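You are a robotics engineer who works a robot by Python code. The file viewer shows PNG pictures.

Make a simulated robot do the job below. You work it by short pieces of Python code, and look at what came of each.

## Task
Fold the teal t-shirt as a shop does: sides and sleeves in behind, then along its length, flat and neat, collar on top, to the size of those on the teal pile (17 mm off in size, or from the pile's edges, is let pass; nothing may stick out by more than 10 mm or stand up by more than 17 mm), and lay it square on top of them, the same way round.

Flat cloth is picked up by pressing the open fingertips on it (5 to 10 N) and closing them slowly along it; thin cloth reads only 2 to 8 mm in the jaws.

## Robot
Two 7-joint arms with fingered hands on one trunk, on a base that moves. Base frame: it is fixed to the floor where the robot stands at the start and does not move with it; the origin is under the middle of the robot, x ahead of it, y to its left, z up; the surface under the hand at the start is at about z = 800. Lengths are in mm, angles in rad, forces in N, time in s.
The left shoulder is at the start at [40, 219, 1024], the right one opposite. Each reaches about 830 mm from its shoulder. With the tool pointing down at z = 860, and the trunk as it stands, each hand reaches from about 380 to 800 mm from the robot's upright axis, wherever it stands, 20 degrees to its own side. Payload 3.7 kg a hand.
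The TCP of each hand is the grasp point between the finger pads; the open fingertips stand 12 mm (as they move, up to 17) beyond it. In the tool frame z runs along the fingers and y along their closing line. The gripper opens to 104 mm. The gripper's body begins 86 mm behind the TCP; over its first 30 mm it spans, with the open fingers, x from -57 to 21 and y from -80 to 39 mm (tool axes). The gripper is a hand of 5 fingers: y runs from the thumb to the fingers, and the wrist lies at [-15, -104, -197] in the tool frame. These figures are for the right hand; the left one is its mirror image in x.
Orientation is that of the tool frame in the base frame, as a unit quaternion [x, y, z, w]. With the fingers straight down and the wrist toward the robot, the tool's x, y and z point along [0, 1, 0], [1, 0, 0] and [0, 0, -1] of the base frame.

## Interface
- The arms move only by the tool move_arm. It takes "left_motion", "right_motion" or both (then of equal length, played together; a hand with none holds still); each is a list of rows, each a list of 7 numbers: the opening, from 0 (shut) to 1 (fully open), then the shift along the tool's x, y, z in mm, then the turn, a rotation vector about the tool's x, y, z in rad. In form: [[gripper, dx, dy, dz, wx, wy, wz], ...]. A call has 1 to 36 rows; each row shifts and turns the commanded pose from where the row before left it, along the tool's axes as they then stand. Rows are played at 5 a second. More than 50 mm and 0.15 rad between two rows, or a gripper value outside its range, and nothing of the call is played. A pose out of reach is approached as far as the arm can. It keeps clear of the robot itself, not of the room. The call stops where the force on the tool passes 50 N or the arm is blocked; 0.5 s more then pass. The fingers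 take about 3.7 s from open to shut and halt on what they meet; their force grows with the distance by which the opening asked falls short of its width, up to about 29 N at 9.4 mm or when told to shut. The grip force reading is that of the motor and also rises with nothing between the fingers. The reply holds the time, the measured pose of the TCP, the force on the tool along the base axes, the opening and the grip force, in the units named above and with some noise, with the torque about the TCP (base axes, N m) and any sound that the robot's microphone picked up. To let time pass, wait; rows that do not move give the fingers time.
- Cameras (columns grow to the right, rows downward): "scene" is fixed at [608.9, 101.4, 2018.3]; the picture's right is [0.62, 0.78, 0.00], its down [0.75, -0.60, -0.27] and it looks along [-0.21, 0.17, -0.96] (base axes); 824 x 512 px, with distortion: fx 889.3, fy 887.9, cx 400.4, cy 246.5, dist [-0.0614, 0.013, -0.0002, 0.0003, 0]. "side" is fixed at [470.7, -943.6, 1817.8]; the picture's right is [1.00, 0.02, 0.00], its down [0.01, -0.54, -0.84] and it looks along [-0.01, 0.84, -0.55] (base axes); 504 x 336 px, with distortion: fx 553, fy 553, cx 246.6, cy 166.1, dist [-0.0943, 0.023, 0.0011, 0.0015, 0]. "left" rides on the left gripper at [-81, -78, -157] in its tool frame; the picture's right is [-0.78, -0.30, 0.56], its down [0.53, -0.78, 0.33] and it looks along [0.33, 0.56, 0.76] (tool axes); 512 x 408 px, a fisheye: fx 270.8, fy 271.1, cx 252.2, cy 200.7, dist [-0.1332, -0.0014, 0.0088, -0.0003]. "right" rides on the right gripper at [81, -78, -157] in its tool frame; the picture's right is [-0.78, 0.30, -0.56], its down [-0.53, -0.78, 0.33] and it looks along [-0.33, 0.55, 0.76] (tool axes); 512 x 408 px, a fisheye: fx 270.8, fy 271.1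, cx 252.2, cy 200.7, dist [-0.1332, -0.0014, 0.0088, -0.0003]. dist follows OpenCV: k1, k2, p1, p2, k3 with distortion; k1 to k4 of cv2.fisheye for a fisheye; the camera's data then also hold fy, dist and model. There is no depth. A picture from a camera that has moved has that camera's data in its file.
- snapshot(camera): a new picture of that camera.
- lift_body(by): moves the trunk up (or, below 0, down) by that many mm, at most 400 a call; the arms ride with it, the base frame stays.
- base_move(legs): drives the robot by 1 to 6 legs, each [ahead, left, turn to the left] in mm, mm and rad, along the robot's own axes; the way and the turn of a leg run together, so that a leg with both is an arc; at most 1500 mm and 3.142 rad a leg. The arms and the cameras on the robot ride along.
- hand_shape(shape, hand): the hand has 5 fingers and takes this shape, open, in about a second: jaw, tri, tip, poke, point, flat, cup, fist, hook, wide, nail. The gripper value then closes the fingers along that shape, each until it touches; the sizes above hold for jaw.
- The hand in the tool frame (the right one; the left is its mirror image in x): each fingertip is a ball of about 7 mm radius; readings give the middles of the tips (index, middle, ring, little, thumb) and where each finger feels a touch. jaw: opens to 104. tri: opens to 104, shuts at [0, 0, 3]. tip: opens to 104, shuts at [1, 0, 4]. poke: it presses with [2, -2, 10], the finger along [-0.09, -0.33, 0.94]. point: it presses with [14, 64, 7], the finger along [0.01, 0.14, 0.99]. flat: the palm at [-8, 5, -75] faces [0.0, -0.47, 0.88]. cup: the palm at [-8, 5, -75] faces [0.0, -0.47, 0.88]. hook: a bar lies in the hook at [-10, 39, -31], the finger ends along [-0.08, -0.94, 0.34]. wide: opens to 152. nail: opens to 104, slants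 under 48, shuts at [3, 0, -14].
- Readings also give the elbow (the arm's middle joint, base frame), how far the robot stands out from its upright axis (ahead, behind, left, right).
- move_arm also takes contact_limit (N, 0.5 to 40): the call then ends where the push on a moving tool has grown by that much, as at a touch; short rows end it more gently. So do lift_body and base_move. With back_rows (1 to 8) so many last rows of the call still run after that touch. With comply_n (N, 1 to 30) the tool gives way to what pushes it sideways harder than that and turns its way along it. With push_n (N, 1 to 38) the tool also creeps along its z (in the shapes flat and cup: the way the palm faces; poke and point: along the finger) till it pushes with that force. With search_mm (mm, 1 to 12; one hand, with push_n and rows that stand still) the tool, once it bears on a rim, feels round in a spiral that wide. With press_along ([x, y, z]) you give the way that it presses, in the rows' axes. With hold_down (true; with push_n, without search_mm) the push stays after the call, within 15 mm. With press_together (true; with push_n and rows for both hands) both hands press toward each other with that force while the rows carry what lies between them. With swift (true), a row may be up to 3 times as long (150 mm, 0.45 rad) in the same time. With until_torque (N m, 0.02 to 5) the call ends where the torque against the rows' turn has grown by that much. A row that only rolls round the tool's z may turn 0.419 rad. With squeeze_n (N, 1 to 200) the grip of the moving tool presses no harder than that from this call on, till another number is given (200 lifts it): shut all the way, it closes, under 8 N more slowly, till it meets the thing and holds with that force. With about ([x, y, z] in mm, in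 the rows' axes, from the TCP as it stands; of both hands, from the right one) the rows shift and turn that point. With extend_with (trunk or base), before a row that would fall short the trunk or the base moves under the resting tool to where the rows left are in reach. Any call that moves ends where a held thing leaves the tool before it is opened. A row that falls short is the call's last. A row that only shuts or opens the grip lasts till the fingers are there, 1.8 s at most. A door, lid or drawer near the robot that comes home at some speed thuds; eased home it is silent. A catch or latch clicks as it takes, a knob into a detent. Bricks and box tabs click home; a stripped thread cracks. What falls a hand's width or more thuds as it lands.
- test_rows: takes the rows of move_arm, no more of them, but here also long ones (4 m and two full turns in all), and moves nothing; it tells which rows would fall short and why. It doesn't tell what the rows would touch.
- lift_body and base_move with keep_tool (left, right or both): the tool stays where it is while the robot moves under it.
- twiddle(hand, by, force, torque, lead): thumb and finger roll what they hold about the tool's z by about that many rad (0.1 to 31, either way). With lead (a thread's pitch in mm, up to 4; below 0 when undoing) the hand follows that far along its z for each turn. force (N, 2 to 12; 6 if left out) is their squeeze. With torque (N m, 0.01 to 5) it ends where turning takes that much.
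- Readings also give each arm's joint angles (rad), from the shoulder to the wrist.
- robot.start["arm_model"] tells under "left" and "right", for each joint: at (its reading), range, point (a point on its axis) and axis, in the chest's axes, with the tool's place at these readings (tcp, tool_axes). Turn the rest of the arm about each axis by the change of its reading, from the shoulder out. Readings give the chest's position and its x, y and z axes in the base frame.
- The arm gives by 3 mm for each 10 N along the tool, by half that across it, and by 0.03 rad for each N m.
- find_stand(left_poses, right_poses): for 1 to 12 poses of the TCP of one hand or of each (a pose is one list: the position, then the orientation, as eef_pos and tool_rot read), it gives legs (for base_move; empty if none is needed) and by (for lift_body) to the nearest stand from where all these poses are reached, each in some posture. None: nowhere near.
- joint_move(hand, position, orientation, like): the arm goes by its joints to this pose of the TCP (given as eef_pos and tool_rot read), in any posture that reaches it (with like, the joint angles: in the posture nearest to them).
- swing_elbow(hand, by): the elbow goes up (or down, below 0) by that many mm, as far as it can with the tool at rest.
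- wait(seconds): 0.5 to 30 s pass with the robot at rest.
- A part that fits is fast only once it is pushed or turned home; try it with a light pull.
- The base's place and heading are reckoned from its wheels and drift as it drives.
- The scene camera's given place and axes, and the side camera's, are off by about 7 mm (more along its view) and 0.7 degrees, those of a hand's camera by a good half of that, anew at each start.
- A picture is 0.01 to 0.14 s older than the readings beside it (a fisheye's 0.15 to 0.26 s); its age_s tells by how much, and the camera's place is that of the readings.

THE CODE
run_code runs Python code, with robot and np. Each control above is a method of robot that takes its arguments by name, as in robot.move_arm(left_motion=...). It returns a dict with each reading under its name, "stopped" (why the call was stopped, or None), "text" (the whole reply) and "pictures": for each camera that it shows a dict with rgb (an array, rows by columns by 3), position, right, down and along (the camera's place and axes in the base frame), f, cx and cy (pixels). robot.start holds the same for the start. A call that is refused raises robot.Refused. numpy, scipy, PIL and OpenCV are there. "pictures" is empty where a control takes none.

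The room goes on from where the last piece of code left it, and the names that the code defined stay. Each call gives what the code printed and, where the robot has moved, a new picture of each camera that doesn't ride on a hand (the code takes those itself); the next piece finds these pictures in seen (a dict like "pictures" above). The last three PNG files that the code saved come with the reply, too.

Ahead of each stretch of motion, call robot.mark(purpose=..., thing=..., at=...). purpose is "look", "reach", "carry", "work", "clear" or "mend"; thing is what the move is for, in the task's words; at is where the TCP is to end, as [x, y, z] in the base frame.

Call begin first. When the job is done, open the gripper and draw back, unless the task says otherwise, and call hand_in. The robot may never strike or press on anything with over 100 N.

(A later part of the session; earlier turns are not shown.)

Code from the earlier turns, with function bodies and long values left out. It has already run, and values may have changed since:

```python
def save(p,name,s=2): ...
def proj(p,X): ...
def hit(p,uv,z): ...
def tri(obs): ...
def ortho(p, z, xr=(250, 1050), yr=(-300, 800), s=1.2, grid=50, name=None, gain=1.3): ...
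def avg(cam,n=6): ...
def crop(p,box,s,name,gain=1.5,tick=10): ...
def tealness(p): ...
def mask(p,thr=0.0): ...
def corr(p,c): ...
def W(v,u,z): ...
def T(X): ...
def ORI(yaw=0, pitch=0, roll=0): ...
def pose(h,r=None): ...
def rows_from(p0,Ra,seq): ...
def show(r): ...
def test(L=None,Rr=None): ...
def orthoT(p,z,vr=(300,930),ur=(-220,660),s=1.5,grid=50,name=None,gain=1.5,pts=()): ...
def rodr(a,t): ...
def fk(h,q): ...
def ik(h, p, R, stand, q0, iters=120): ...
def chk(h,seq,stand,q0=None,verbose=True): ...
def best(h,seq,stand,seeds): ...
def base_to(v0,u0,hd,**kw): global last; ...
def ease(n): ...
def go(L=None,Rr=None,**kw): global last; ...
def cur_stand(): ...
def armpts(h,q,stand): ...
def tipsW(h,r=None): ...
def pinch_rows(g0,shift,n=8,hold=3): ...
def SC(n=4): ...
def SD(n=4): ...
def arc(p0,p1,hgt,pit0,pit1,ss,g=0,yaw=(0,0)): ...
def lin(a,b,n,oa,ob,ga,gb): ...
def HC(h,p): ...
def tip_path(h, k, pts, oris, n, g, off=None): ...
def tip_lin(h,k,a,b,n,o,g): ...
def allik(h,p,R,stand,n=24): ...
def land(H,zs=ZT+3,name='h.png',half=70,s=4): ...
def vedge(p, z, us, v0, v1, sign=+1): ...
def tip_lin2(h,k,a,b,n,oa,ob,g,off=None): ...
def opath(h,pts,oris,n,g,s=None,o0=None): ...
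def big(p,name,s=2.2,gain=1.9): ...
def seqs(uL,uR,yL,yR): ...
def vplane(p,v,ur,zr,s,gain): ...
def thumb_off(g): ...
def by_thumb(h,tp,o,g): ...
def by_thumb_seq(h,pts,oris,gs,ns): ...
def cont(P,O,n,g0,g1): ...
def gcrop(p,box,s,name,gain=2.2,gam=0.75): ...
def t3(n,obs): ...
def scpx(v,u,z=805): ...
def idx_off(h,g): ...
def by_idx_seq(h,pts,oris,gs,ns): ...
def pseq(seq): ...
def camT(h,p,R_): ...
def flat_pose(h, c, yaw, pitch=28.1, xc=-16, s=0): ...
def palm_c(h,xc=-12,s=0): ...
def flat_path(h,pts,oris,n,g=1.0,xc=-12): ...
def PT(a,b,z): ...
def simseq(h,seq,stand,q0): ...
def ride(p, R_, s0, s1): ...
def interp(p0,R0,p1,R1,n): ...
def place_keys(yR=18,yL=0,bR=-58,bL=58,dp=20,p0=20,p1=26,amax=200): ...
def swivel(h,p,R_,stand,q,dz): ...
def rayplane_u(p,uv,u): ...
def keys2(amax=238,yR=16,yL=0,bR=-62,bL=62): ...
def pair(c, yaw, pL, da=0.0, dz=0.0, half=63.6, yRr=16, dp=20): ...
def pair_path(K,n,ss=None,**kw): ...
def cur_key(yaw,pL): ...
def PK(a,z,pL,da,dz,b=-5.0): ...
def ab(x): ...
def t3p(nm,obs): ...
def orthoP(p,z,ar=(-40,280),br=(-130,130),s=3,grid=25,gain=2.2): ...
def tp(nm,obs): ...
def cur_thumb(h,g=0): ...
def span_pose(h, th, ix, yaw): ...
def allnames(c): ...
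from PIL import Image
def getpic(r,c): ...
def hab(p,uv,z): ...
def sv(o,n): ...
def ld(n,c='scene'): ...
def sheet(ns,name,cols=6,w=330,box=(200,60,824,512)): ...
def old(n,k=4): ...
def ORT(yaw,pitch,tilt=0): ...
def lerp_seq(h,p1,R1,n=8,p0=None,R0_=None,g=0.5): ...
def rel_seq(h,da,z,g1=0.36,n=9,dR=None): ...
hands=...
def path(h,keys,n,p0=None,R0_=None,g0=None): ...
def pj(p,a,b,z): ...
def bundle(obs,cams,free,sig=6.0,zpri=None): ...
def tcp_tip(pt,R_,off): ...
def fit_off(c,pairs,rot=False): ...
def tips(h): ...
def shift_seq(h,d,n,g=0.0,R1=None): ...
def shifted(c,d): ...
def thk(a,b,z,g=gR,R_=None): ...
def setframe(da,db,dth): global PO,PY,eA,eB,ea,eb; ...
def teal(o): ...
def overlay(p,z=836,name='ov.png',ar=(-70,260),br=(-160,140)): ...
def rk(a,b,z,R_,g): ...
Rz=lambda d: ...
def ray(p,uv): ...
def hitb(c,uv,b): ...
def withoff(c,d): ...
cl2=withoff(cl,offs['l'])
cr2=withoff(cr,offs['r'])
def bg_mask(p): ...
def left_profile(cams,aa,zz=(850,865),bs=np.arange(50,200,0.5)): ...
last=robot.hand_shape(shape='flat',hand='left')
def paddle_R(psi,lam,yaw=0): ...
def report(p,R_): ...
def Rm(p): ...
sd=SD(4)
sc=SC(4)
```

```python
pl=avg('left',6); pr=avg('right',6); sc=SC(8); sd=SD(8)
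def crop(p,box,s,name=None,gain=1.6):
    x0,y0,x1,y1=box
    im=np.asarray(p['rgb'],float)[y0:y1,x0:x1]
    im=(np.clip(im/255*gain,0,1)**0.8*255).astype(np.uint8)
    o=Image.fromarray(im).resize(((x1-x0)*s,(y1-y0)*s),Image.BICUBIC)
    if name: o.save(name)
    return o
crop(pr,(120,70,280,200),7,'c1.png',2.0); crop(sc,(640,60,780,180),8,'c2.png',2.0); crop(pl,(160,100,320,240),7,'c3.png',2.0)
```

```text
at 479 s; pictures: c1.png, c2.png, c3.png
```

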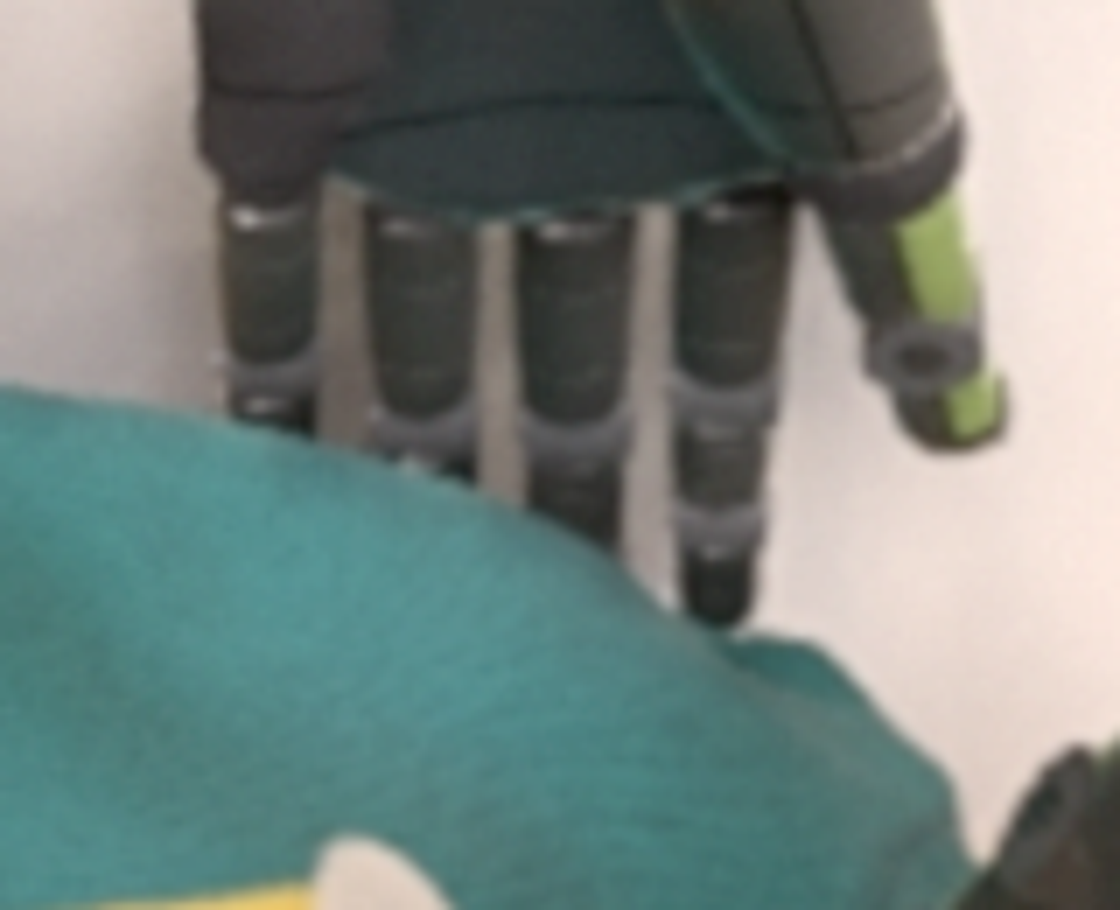

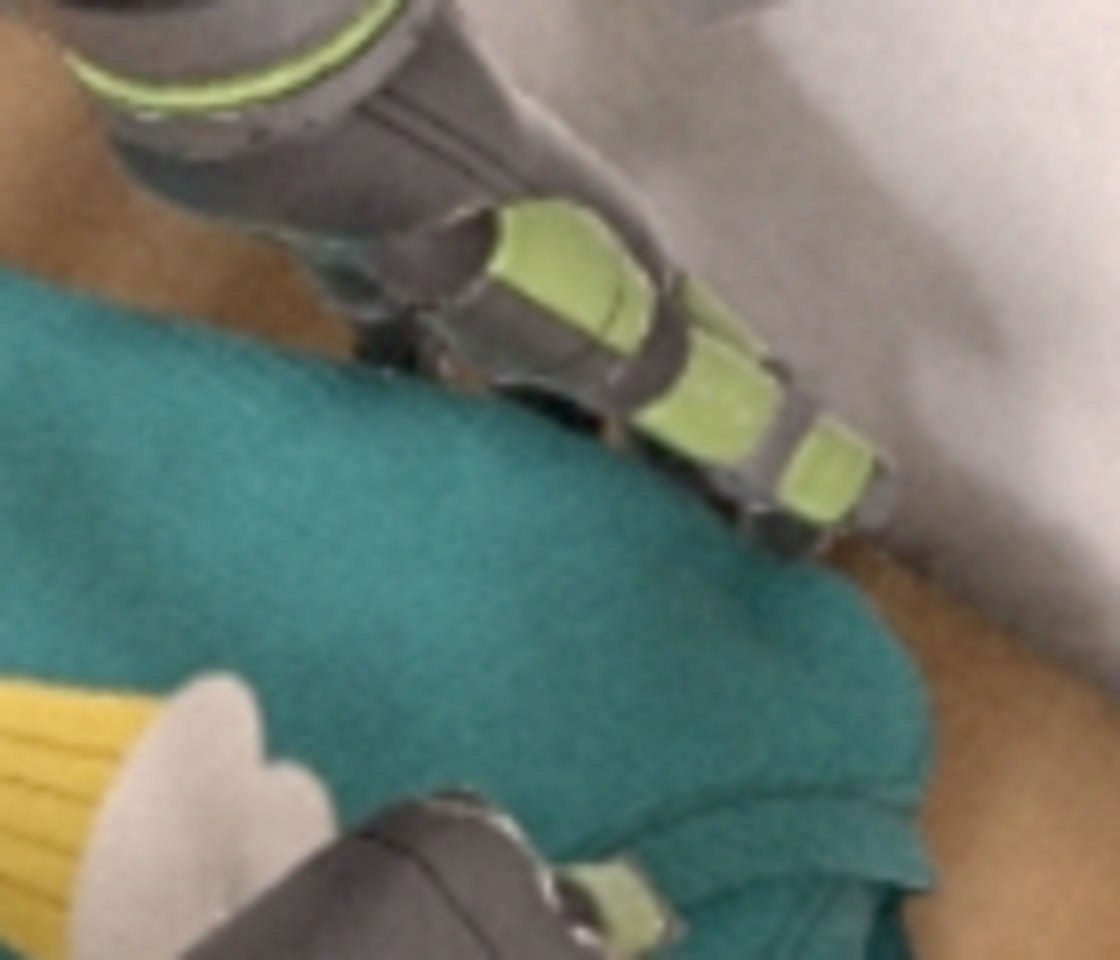

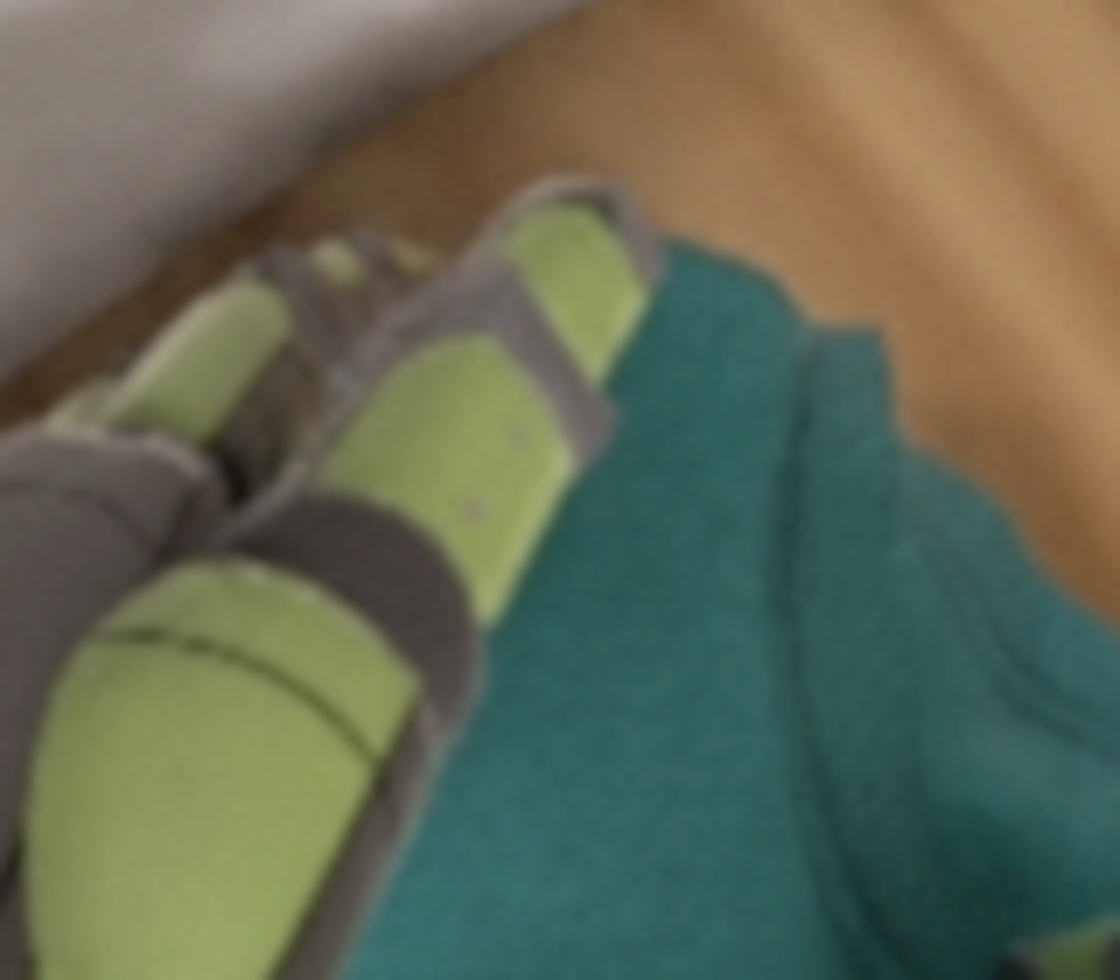

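```python
gcrop(sc,(610,120,720,200),10,'c1.png'); gcrop(HC('right',pr),(100,170,260,290),7,'c2.png',1.8); gcrop(HC('left',pl),(180,240,310,370),8,'c3.png',1.8)
print(ab(T(np.array(pr['position']))),ab(T(np.array(sc['position']))),ab(T(np.array(sd['position']))),ab(T(np.array(pl['position']))))
print(ab(T(np.array(cr2['position']))),ab(T(np.array(cl2['position']))))
```

```text
[-12.7 -99.2 971.3] [ -64.7 -549.2 2017.4] [ -665.  -1416.7  1816.3] [  87.2   59.8 1070.8]
[ -94.7 -220.1 1032.4] [ 121.8  -73.1 1027.5]
at 479 s; pictures: c1.png, c2.png, c3.png
```

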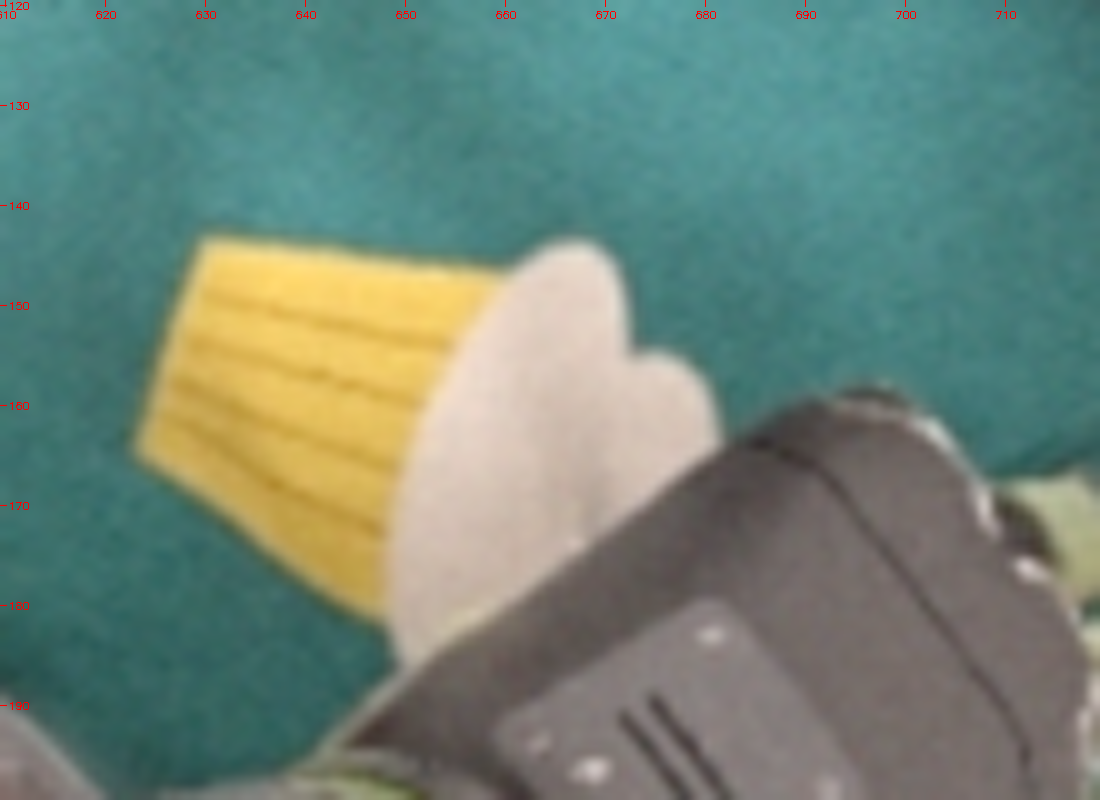

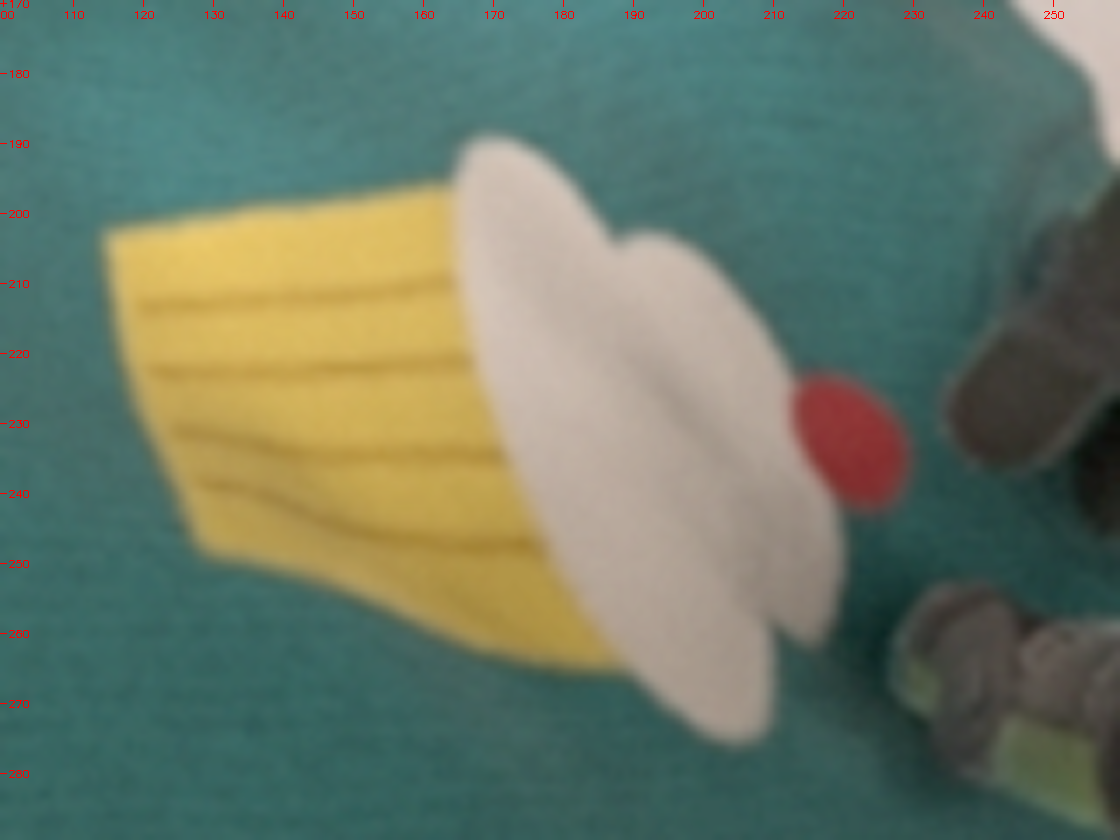

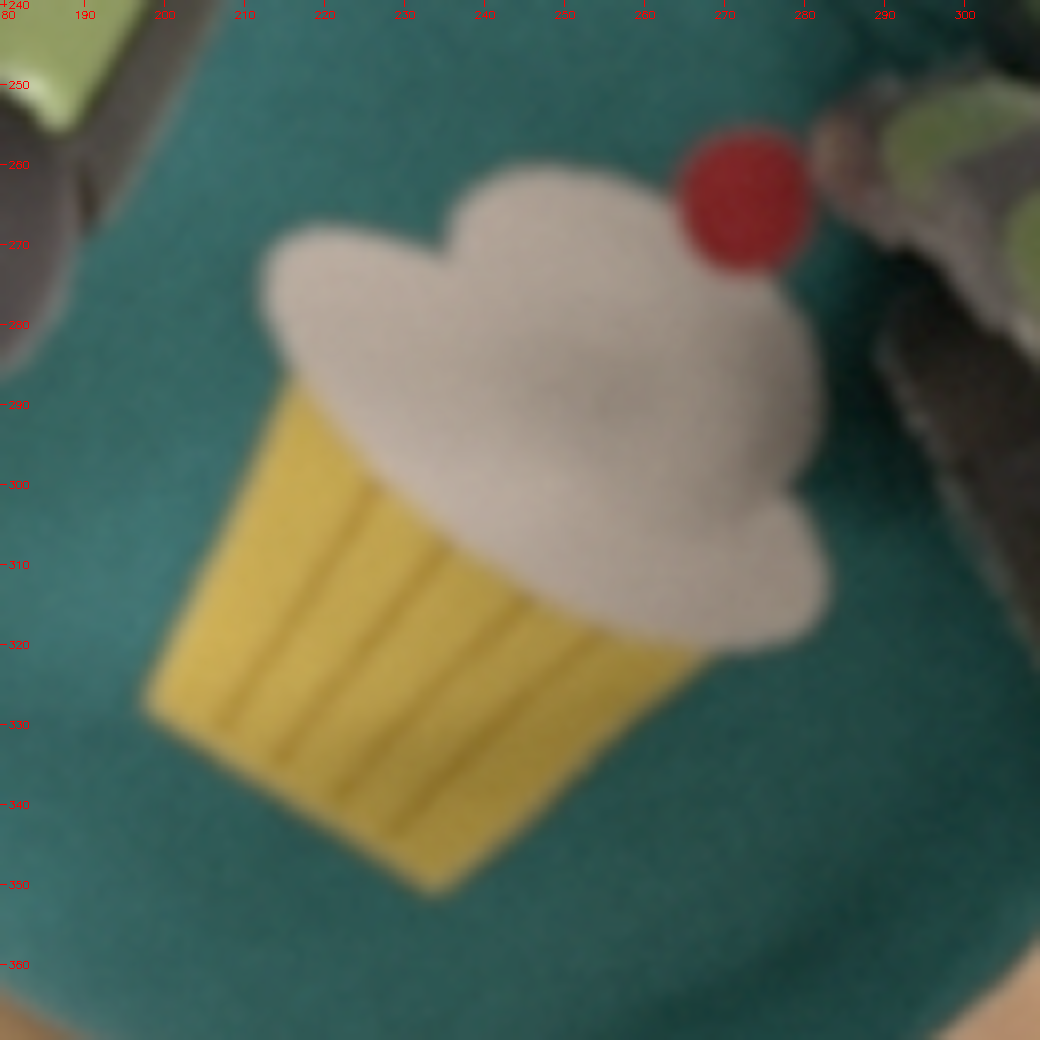

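```python
cl=HC('left',pl); cr=HC('right',pr)
obs={'cupBL':[('sc',(629.6,143.0)),('r',(114.2,202.6)),('l',(197.0,327.8))],
 'cupBR':[('sc',(622.7,164.8)),('r',(127.8,248.6)),('l',(233.6,352.2))],
 'cupTL':[('sc',(660.2,146.6)),('r',(164.3,195.8)),('l',(216.0,285.7))],
 'cupTR':[('sc',(648.3,182.0)),('r',(189.5,265.5)),('l',(269.5,321.3))],
 'notchL':[('sc',(672.7,155.2)),('r',(187.5,204.4)),('l',(235.3,272.0))],
 'notchR':[('r',(209.6,258.5)),('l',(277.6,300.7))],
 'cherry':[('r',(221.0,233.0)),('l',(272.5,264.8))]}
cams={'sc':sc,'l':cl,'r':cr}
offs,out=bundle(obs,cams,['l','r'])
cl2=withoff(cl,offs['l']); cr2=withoff(cr,offs['r'])
left_profile({'sc':sc,'r':cr2,'sd':sd},[0,20,40,60,80,100,120,140,160,175],zz=(850,865))
for t in tips('left'): print(t,pj(cr2,*t),pj(sc,*t))
```

```text
l offset abz [-1.1  1.1  1.1]
r offset abz [-9.9  4.3  1. ]
cupBL [ 32.   15.  851.2]
cupBR [ 33.2 -22.6 857.7]
cupTL [ 73.1  26.1 854.4]
cupTR [ 75.2 -30.4 854.2]
notchL [ 92.7  21.1 854.8]
notchR [ 94.6 -24.7 853.3]
cherry [117.2  -1.2 852.4]
rms 0.33
0 sc 93/85  r 100/78  sd 94/79
20 sc 94/86  r 106/82  sd 104/82
40 sc 96/88  r 109/85  sd 106/nan
60 sc 99/91  r 113/90  sd nan/nan
80 sc 101/92  r 117/93  sd nan/nan
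100 sc 104/96  r 118/94  sd nan/nan
120 sc 106/98  r 121/92  sd nan/nan
140 sc 104/95  r 118/76  sd nan/nan
160 sc 99/90  r 100/81  sd nan/nan
175 sc 100/91  r 102/64  sd nan/nan
[164.8  99.  860.2] [224.4 154.2] [739.4 126.7]
[156.1 107.  839.3] [205.1 161. ] [730.2 125.5]
[131.8 107.8 832.4] [184.2 160. ] [713.  120.5]
[ 98.2 106.7 839.7] [161.7 148.2] [692.5 110.1]
[160.8  81.8 911.6] [259.6 127.6] [746.3 121.3]
at 479 s; pictures: none, as the robot has not moved
```

```python
def pad_key(tip_abz,psi,lam,yaw=0,fi=2):
    R_=paddle_R(psi,lam,yaw); t=np.array(last['left_fingertips'][fi],float)
    return W(*PT(*tip_abz))-R_.apply(t),R_
def pad_seq(keys,n):
    # keys: (a,b,z,psi,lam,yaw) of the ring fingertip
    from scipy.interpolate import PchipInterpolator as PI
    K=np.array(keys,float); d=np.r_[0,np.cumsum(np.linalg.norm(np.diff(K*[1,1,1,1.5,1.5,1.5],axis=0),axis=1))]; d/=d[-1]
    f=PI(d,K,axis=0); ss=np.linspace(0,1,n+1)[1:]; ss=0.5*ss+0.5*(1-np.cos(np.pi*ss))/2
    return [pad_key(f(s)[:3],*f(s)[3:])+(1.0,) for s in ss]
k0=list(tips('left')[2])+[52,20,0]
k1=[134,101,835,52,32,0]
L=pad_seq([k0,k1],5)
p_,R_=L[-1][:2]; report(p_,R_)
print([np.round(ab(T(p_+R_.apply(t)))) for t in last['left_fingertips']])
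pR,RR=pose('right')[:2]; print('right wrist',ab(T(pR+RR.apply([-15,-104,-197]))))
test(L,None)
```

```text
index    [166.5  80.4 857.6] u+r 595
middle   [156.1  90.1 838.5] u+r 603
ring     [133.6  93.5 833.4] u+r 602
little   [101.6  92.7 840.9] u+r 595
thumb    [164.3  56.7 907.9] u+r 571
cam      [  89.8    3.8 1059.3] u+r 527
wrist    [ -11.6   37.2 1049.3] u+r 559
knuckles [110.1  81.2 906.7] u+r 591
knL      [ 74.   89.4 893.5] u+r 593
knI      [127.4  74.  918.1] u+r 587
back     [ 57.7  51.7 967.2] u+r 568
[array([167.,  87., 860.]), array([158.,  99., 842.]), array([134., 101., 835.]), array([100.,  98., 842.]), array([163.,  60., 907.])]
right wrist [  46.6 -186.4  995.7]
every row is in reach
left fingertips at the last pose, as now bent (base frame): [[525.0, 774.0, 860.0], [511.0, 779.0, 841.0], [489.0, 770.0, 835.0], [461.0, 753.0, 841.0], [534.0, 746.0, 906.0]]
at 479 s; pictures: scene, side
```

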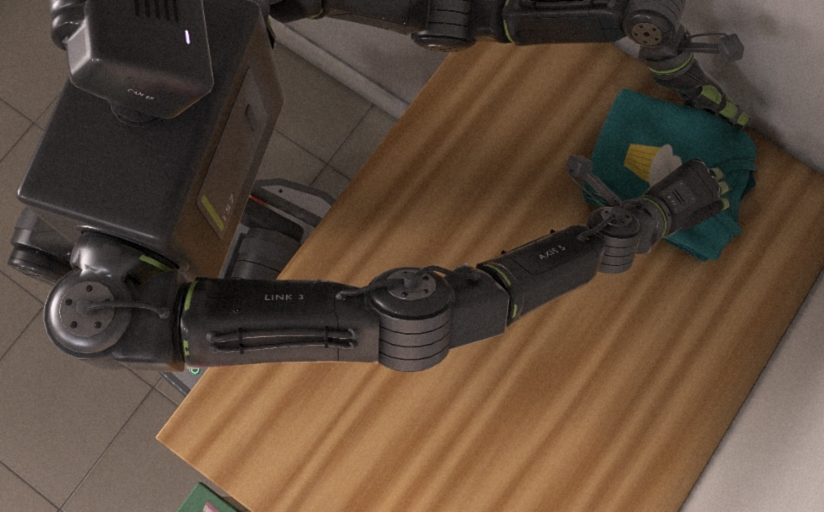

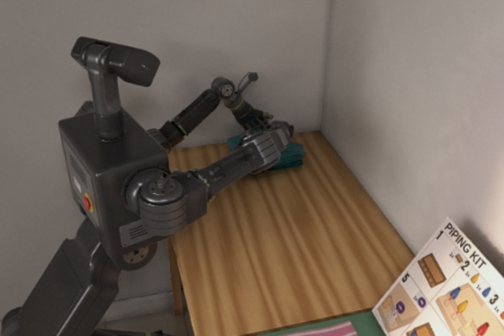

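```python
robot.mark(purpose='work',thing='left edge of the teal t-shirt',at=[float(x) for x in L[-1][0]])
go(L,None)
print(tips('left'))
sc=SC(6); pl=avg('left',3); pr=avg('right',3); sd=SD(3)
overlay(sc,852); hands('h.png')
cr2=withoff(HC('right',pr),offs['r'])
left_profile({'sc':sc,'r':cr2,'sd':sd},[0,20,40,60,80,100,120,140,160,175],zz=(850,865))
```

```text
left vuz [685.  502.1 868.2] F [-0.6, 0.6, 0.0] open 95.9 grip 0.0 elbow [295. 468. 919.] q [0.735, 0.363, -0.223, 1.452, 0.428, -1.51, 1.306]
right vuz [708.8 475.4 865.3] F [0.8, 0.3, 2.1] open 11.2 grip 0.1 elbow [ 517.   64. 1109.] q [1.557, -0.255, -2.281, 0.67, 0.056, 0.075, 2.07]
t 480.1 stopped None base [129.0, 115.9, 0.596] chest [126.1, 121.1, 1126.3]
[[166.2  87.7 860.7]
 [155.6 100.7 841.6]
 [133.1 102.9 836. ]
 [ 99.6  98.6 842. ]
 [162.5  60.4 907.5]]
0 sc 94/86  r 100/78  sd 93/79
20 sc 85/76  r 108/84  sd 106/82
40 sc 78/70  r 110/86  sd 107/nan
60 sc 76/68  r 113/90  sd nan/nan
80 sc 81/72  r 116/90  sd nan/nan
100 sc 78/69  r 116/90  sd nan/nan
120 sc 78/70  r 114/90  sd nan/nan
140 sc 80/72  r 115/78  sd nan/nan
160 sc 82/74  r 105/70  sd nan/nan
175 sc 84/78  r 98/nan  sd nan/nan
at 482 s; pictures: scene, side, ov.png, h.png
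```

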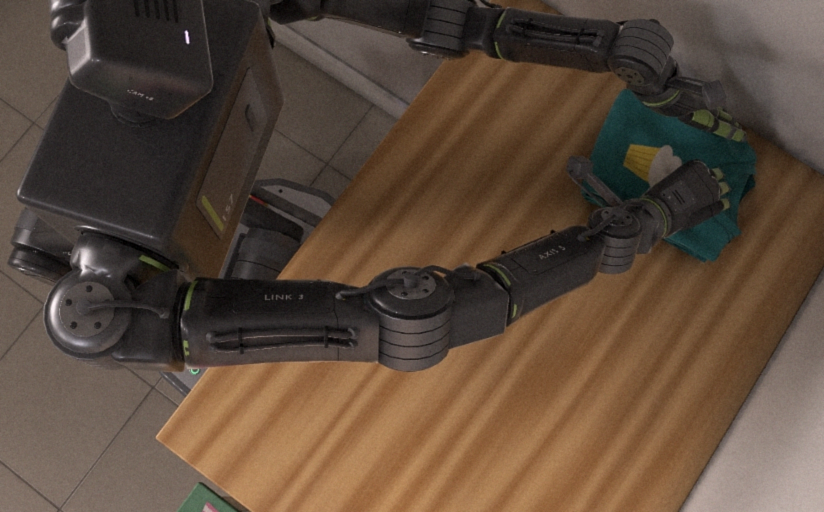

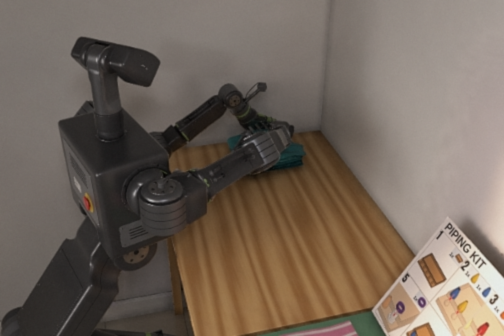

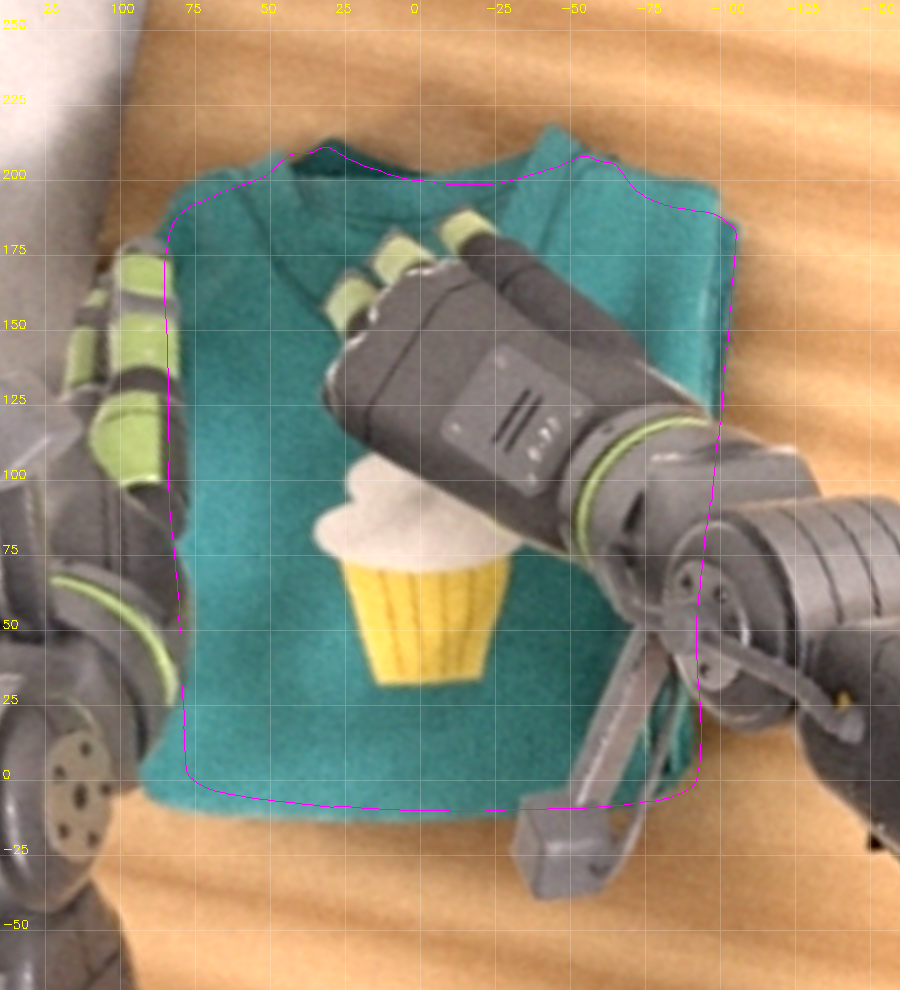

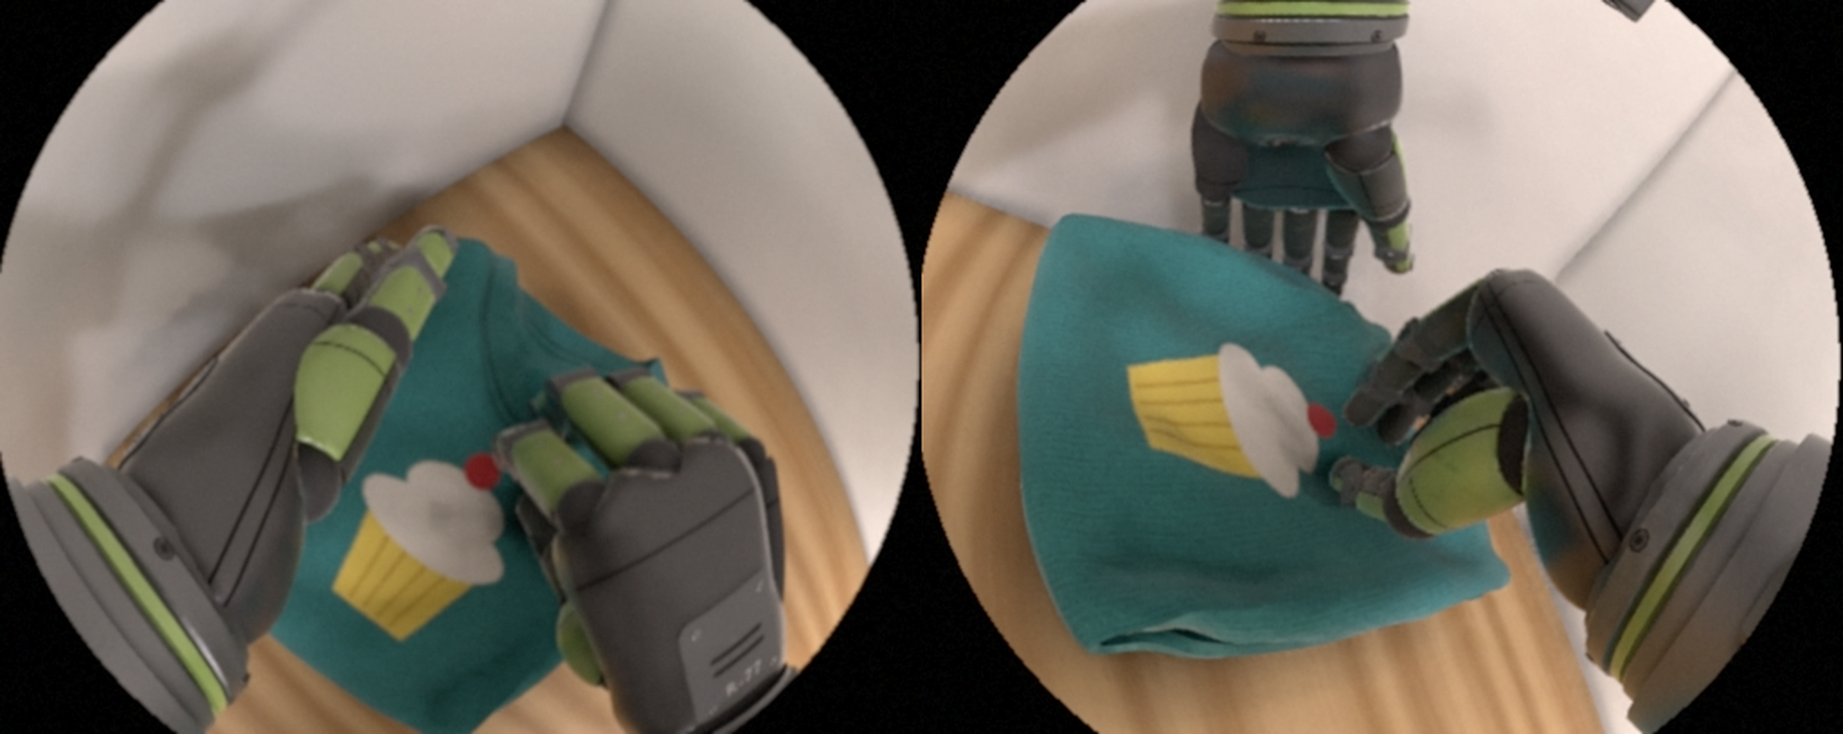

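```python
print(last['text'][:900])
pr=avg('right',6)
crop(pr,(120,90,280,200),7,'c1.png',2.0); crop(sc,(690,90,780,280),6,'c2.png',2.0)
```

```text
t: 480.1
left_eef_pos: [515.6, 674.9, 868.2]
left_tool_rot: [0.013, 0.943, -0.185, 0.275]
left_wrist_force: [-0.6, 0.6, 0.0]
left_ft_torque: [0.05, 0.01, 0.09]
left_opening: 95.9
left_grip_force: 0.0
left_shape: flat
left_fingertips: [[-10.9, 95.3, -24.8], [11.6, 106.2, -20.2], [33.0, 97.7, -23.7], [55.0, 74.3, -35.9], [-41.2, 56.3, -47.4]]
left_touch: [-, [10.3, 104.3, -13.9], -, -, -]
left_joint angles: [0.735, 0.363, -0.223, 1.452, 0.428, -1.51, 1.306]
left_elbow: [151.1, 532.0, 919.1]
right_eef_pos: [546.0, 656.0, 865.3]
right_tool_rot: [0.05, 0.973, 0.226, 0.009]
right_wrist_force: [0.8, 0.3, 2.1]
right_ft_torque: [-0.02, 0.03, 0.03]
right_opening: 11.2
right_grip_force: 0.1
right_shape: jaw
right_fingertips: [[6.3, 12.5, 4.3], [-10.2, 13.3, 3.7], [-26.5, 14.2, 0.4], [-42.2, 16.7, -12.8], [0.4, -14.3, 2.3]]
right_joint angles: [1.557, -0.255, -2.281, 0.67, 0.056, 0.075, 2.07]
right_
at 482 s; pictures: c1.png, c2.png
```

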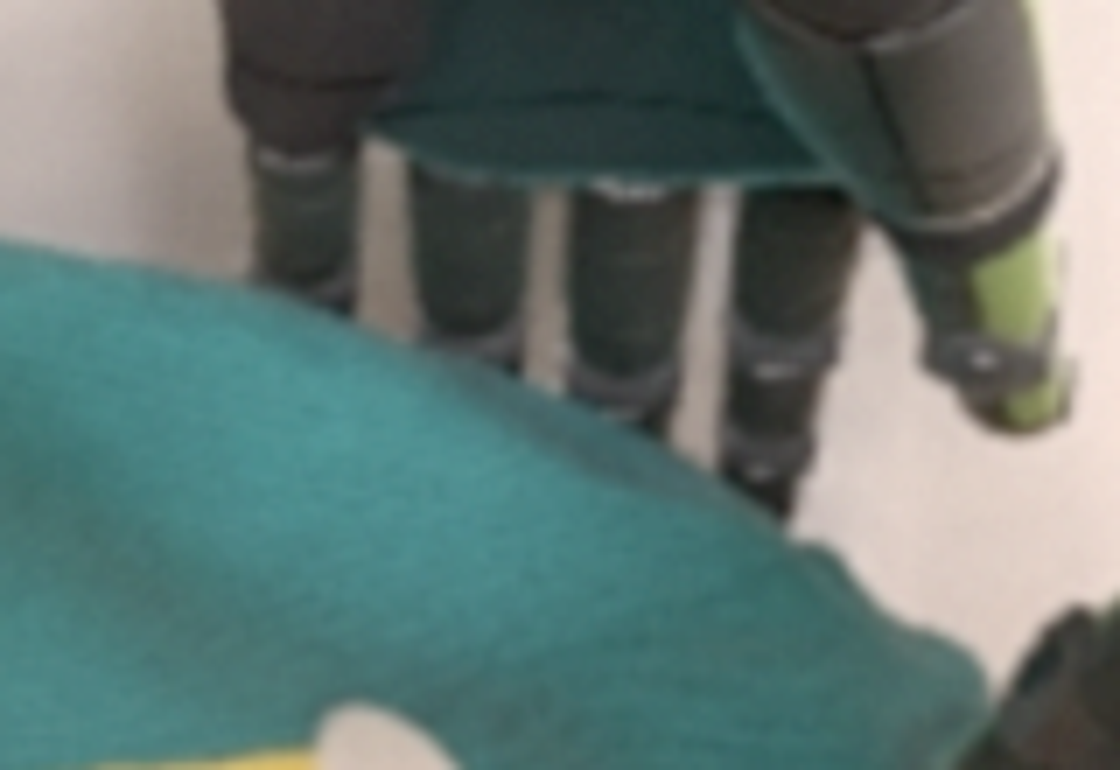

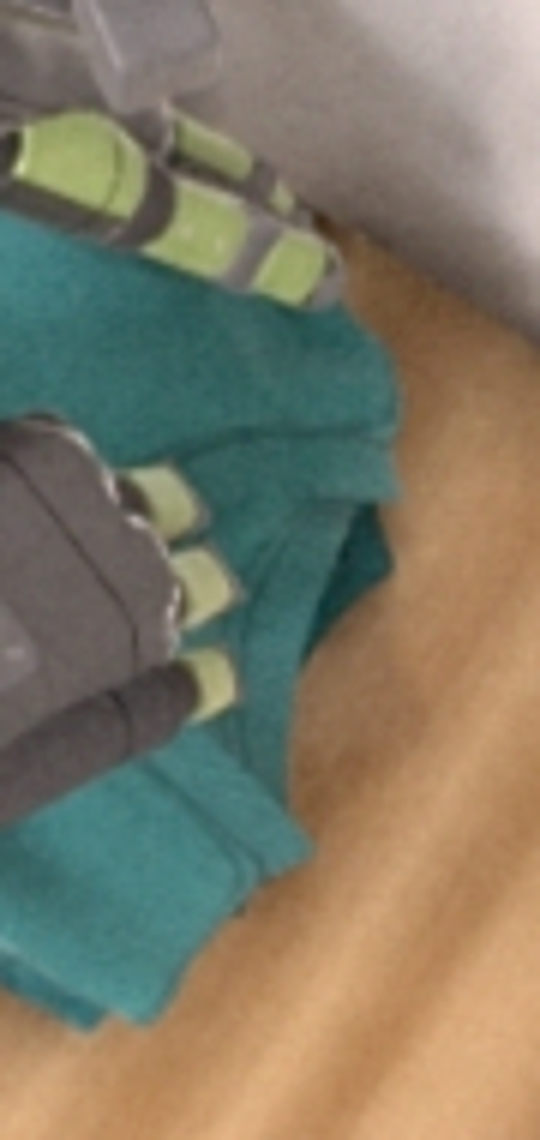

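```python
last['left_fingertips']=[[-10.9, 95.3, -24.8], [9.7, 106.3, -19.2], [33.0, 96.9, -22.3], [55.0, 74.3, -35.9], [-41.2, 56.3, -47.4]]
FT0=[list(x) for x in last['left_fingertips']]
def pad_key(tip_abz,psi,lam,yaw=0,fi=2):
    R_=paddle_R(psi,lam,yaw); t=np.array(FT0[fi],float)
    return W(*PT(*tip_abz))-R_.apply(t),R_
k2=[133,116,839,52,22,0]
L=pad_seq([k1,k2],5); report(*L[-1][:2])
robot.mark(purpose='clear',thing='left edge of the teal t-shirt',at=[float(x) for x in L[-1][0]])
go(L,None)
print(tips('left'))
sc=SC(6); pl=avg('left',3); pr=avg('right',3); sd=SD(3)
overlay(sc,852); hands('h.png')
cr2=withoff(HC('right',pr),offs['r'])
left_profile({'sc':sc,'r':cr2,'sd':sd},[0,20,40,60,80,100,120,140,160,175],zz=(850,865))
```

```text
index    [165.5  99.7 864.8] u+r 614
middle   [155.1 105.9 844.3] u+r 618
ring     [132.6 108.3 838.7] u+r 616
little   [100.6 108.8 846.2] u+r 611
thumb    [163.3  85.  918.5] u+r 599
cam      [  88.8   59.2 1076.8] u+r 582
wrist    [ -12.6   90.4 1061.2] u+r 611
knuckles [109.1 109.  913. ] u+r 618
knL      [ 73.  114.8 898.6] u+r 617
knI      [126.4 103.9 925.6] u+r 617
back     [ 56.7  90.4 977.7] u+r 606
left vuz [680.2 522.8 887.4] F [0.4, -0.1, -0.5] open 95.9 grip 0.2 elbow [295. 478. 929.] q [0.766, 0.391, -0.103, 1.37, 0.595, -1.527, 1.241]
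right vuz [709.4 475.4 865.1] F [-0.2, -0.5, 1.9] open 11.9 grip 0.2 elbow [ 517.   65. 1109.] q [1.555, -0.257, -2.281, 0.665, 0.056, 0.079, 2.07]
t 483.4 stopped None base [129.1, 115.9, 0.596] chest [126.2, 121.2, 1126.3]
[[166.1 105.8 865.4]
 [156.6 114.5 844.6]
 [133.9 116.6 839.3]
 [ 99.5 113.9 845.2]
 [161.9  87.7 914.6]]
0 sc 93/85  r 100/78  sd 94/78
20 sc 94/86  r 106/82  sd 104/82
40 sc 96/87  r 110/85  sd 106/nan
60 sc 98/90  r 112/90  sd nan/nan
80 sc 99/91  r 117/92  sd nan/nan
100 sc 101/93  r 118/94  sd nan/nan
120 sc 102/93  r 120/92  sd nan/nan
140 sc 100/92  r 118/88  sd nan/nan
160 sc 96/88  r 114/80  sd nan/nan
175 sc 98/89  r 102/63  sd nan/nan
at 483 s; pictures: scene, side, ov.png, h.png
```

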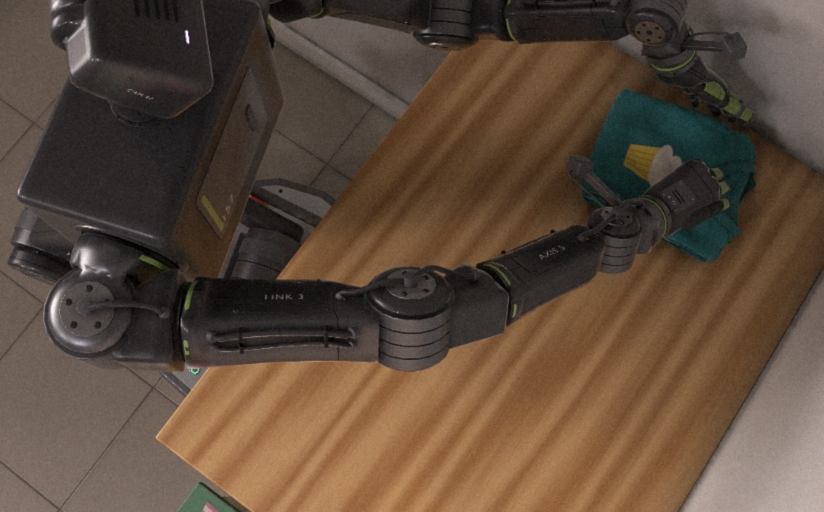

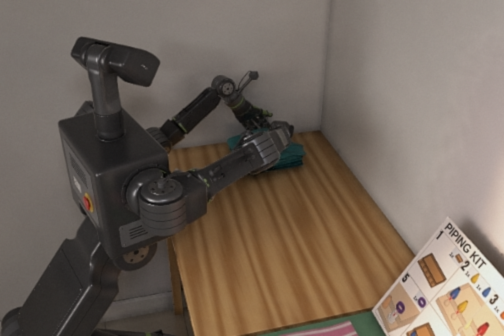

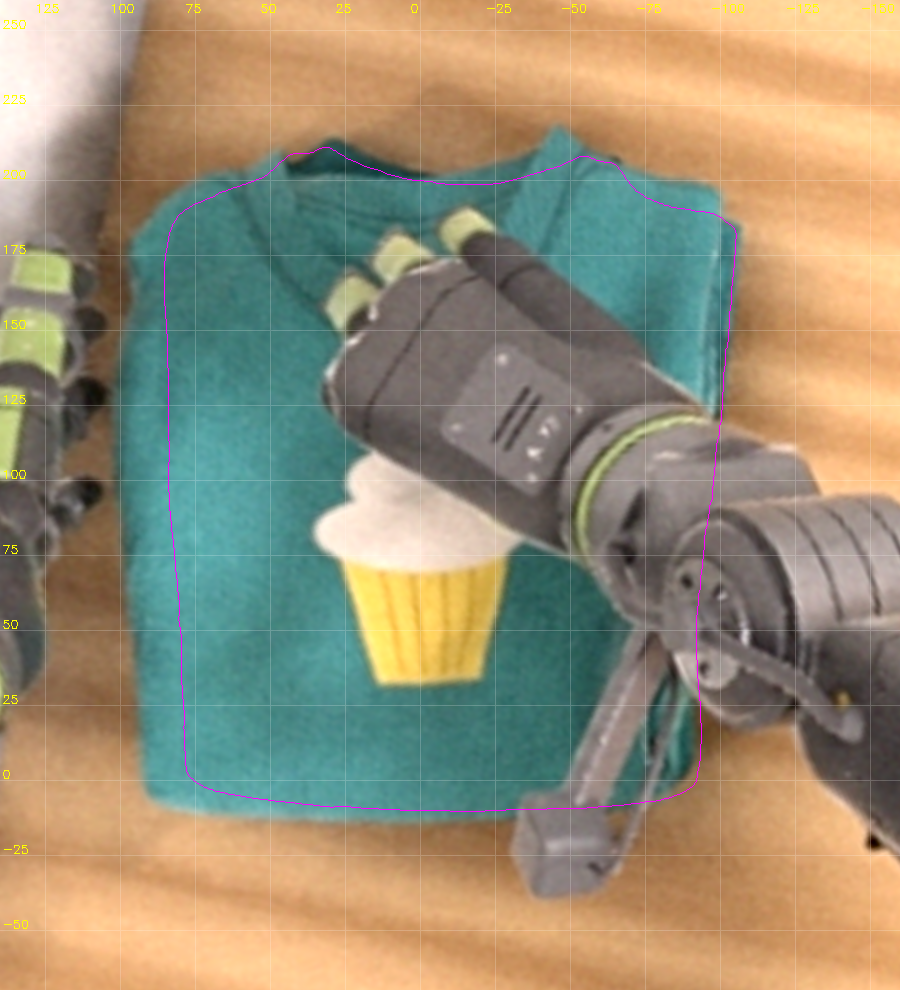

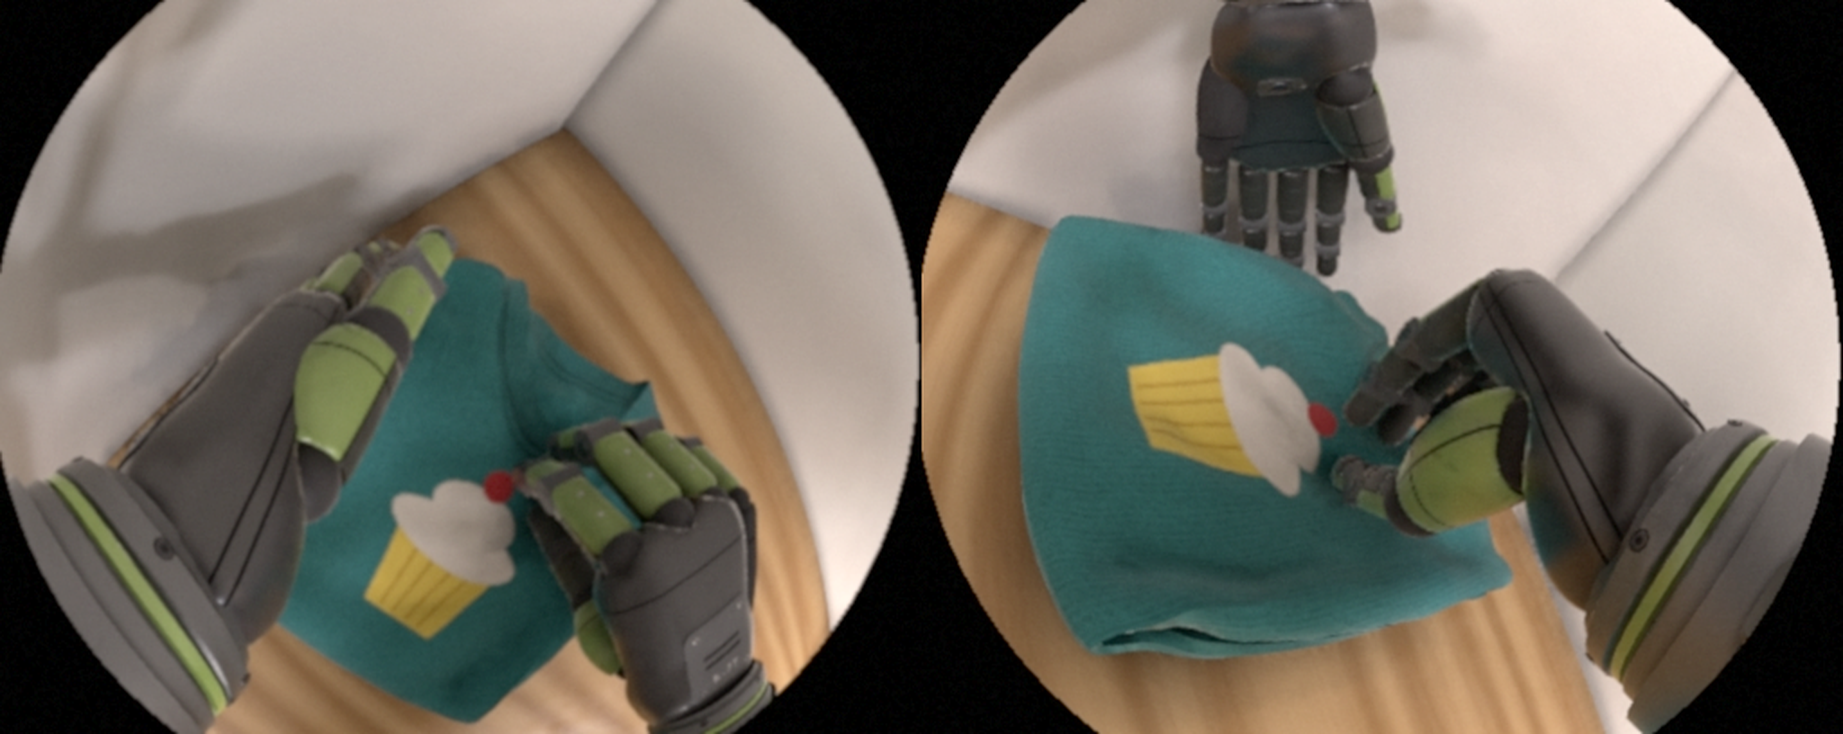

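```python
pl=avg('left',8); sc=SC(10); sd=SD(10)
gcrop(HC('left',pl),(240,130,390,270),7,'c1.png',2.4); gcrop(sc,(690,100,780,270),6,'c2.png',2.6); gcrop(sd,(220,115,320,180),11,'c3.png',3.0)
```

```text
at 483 s; pictures: c1.png, c2.png, c3.png
```

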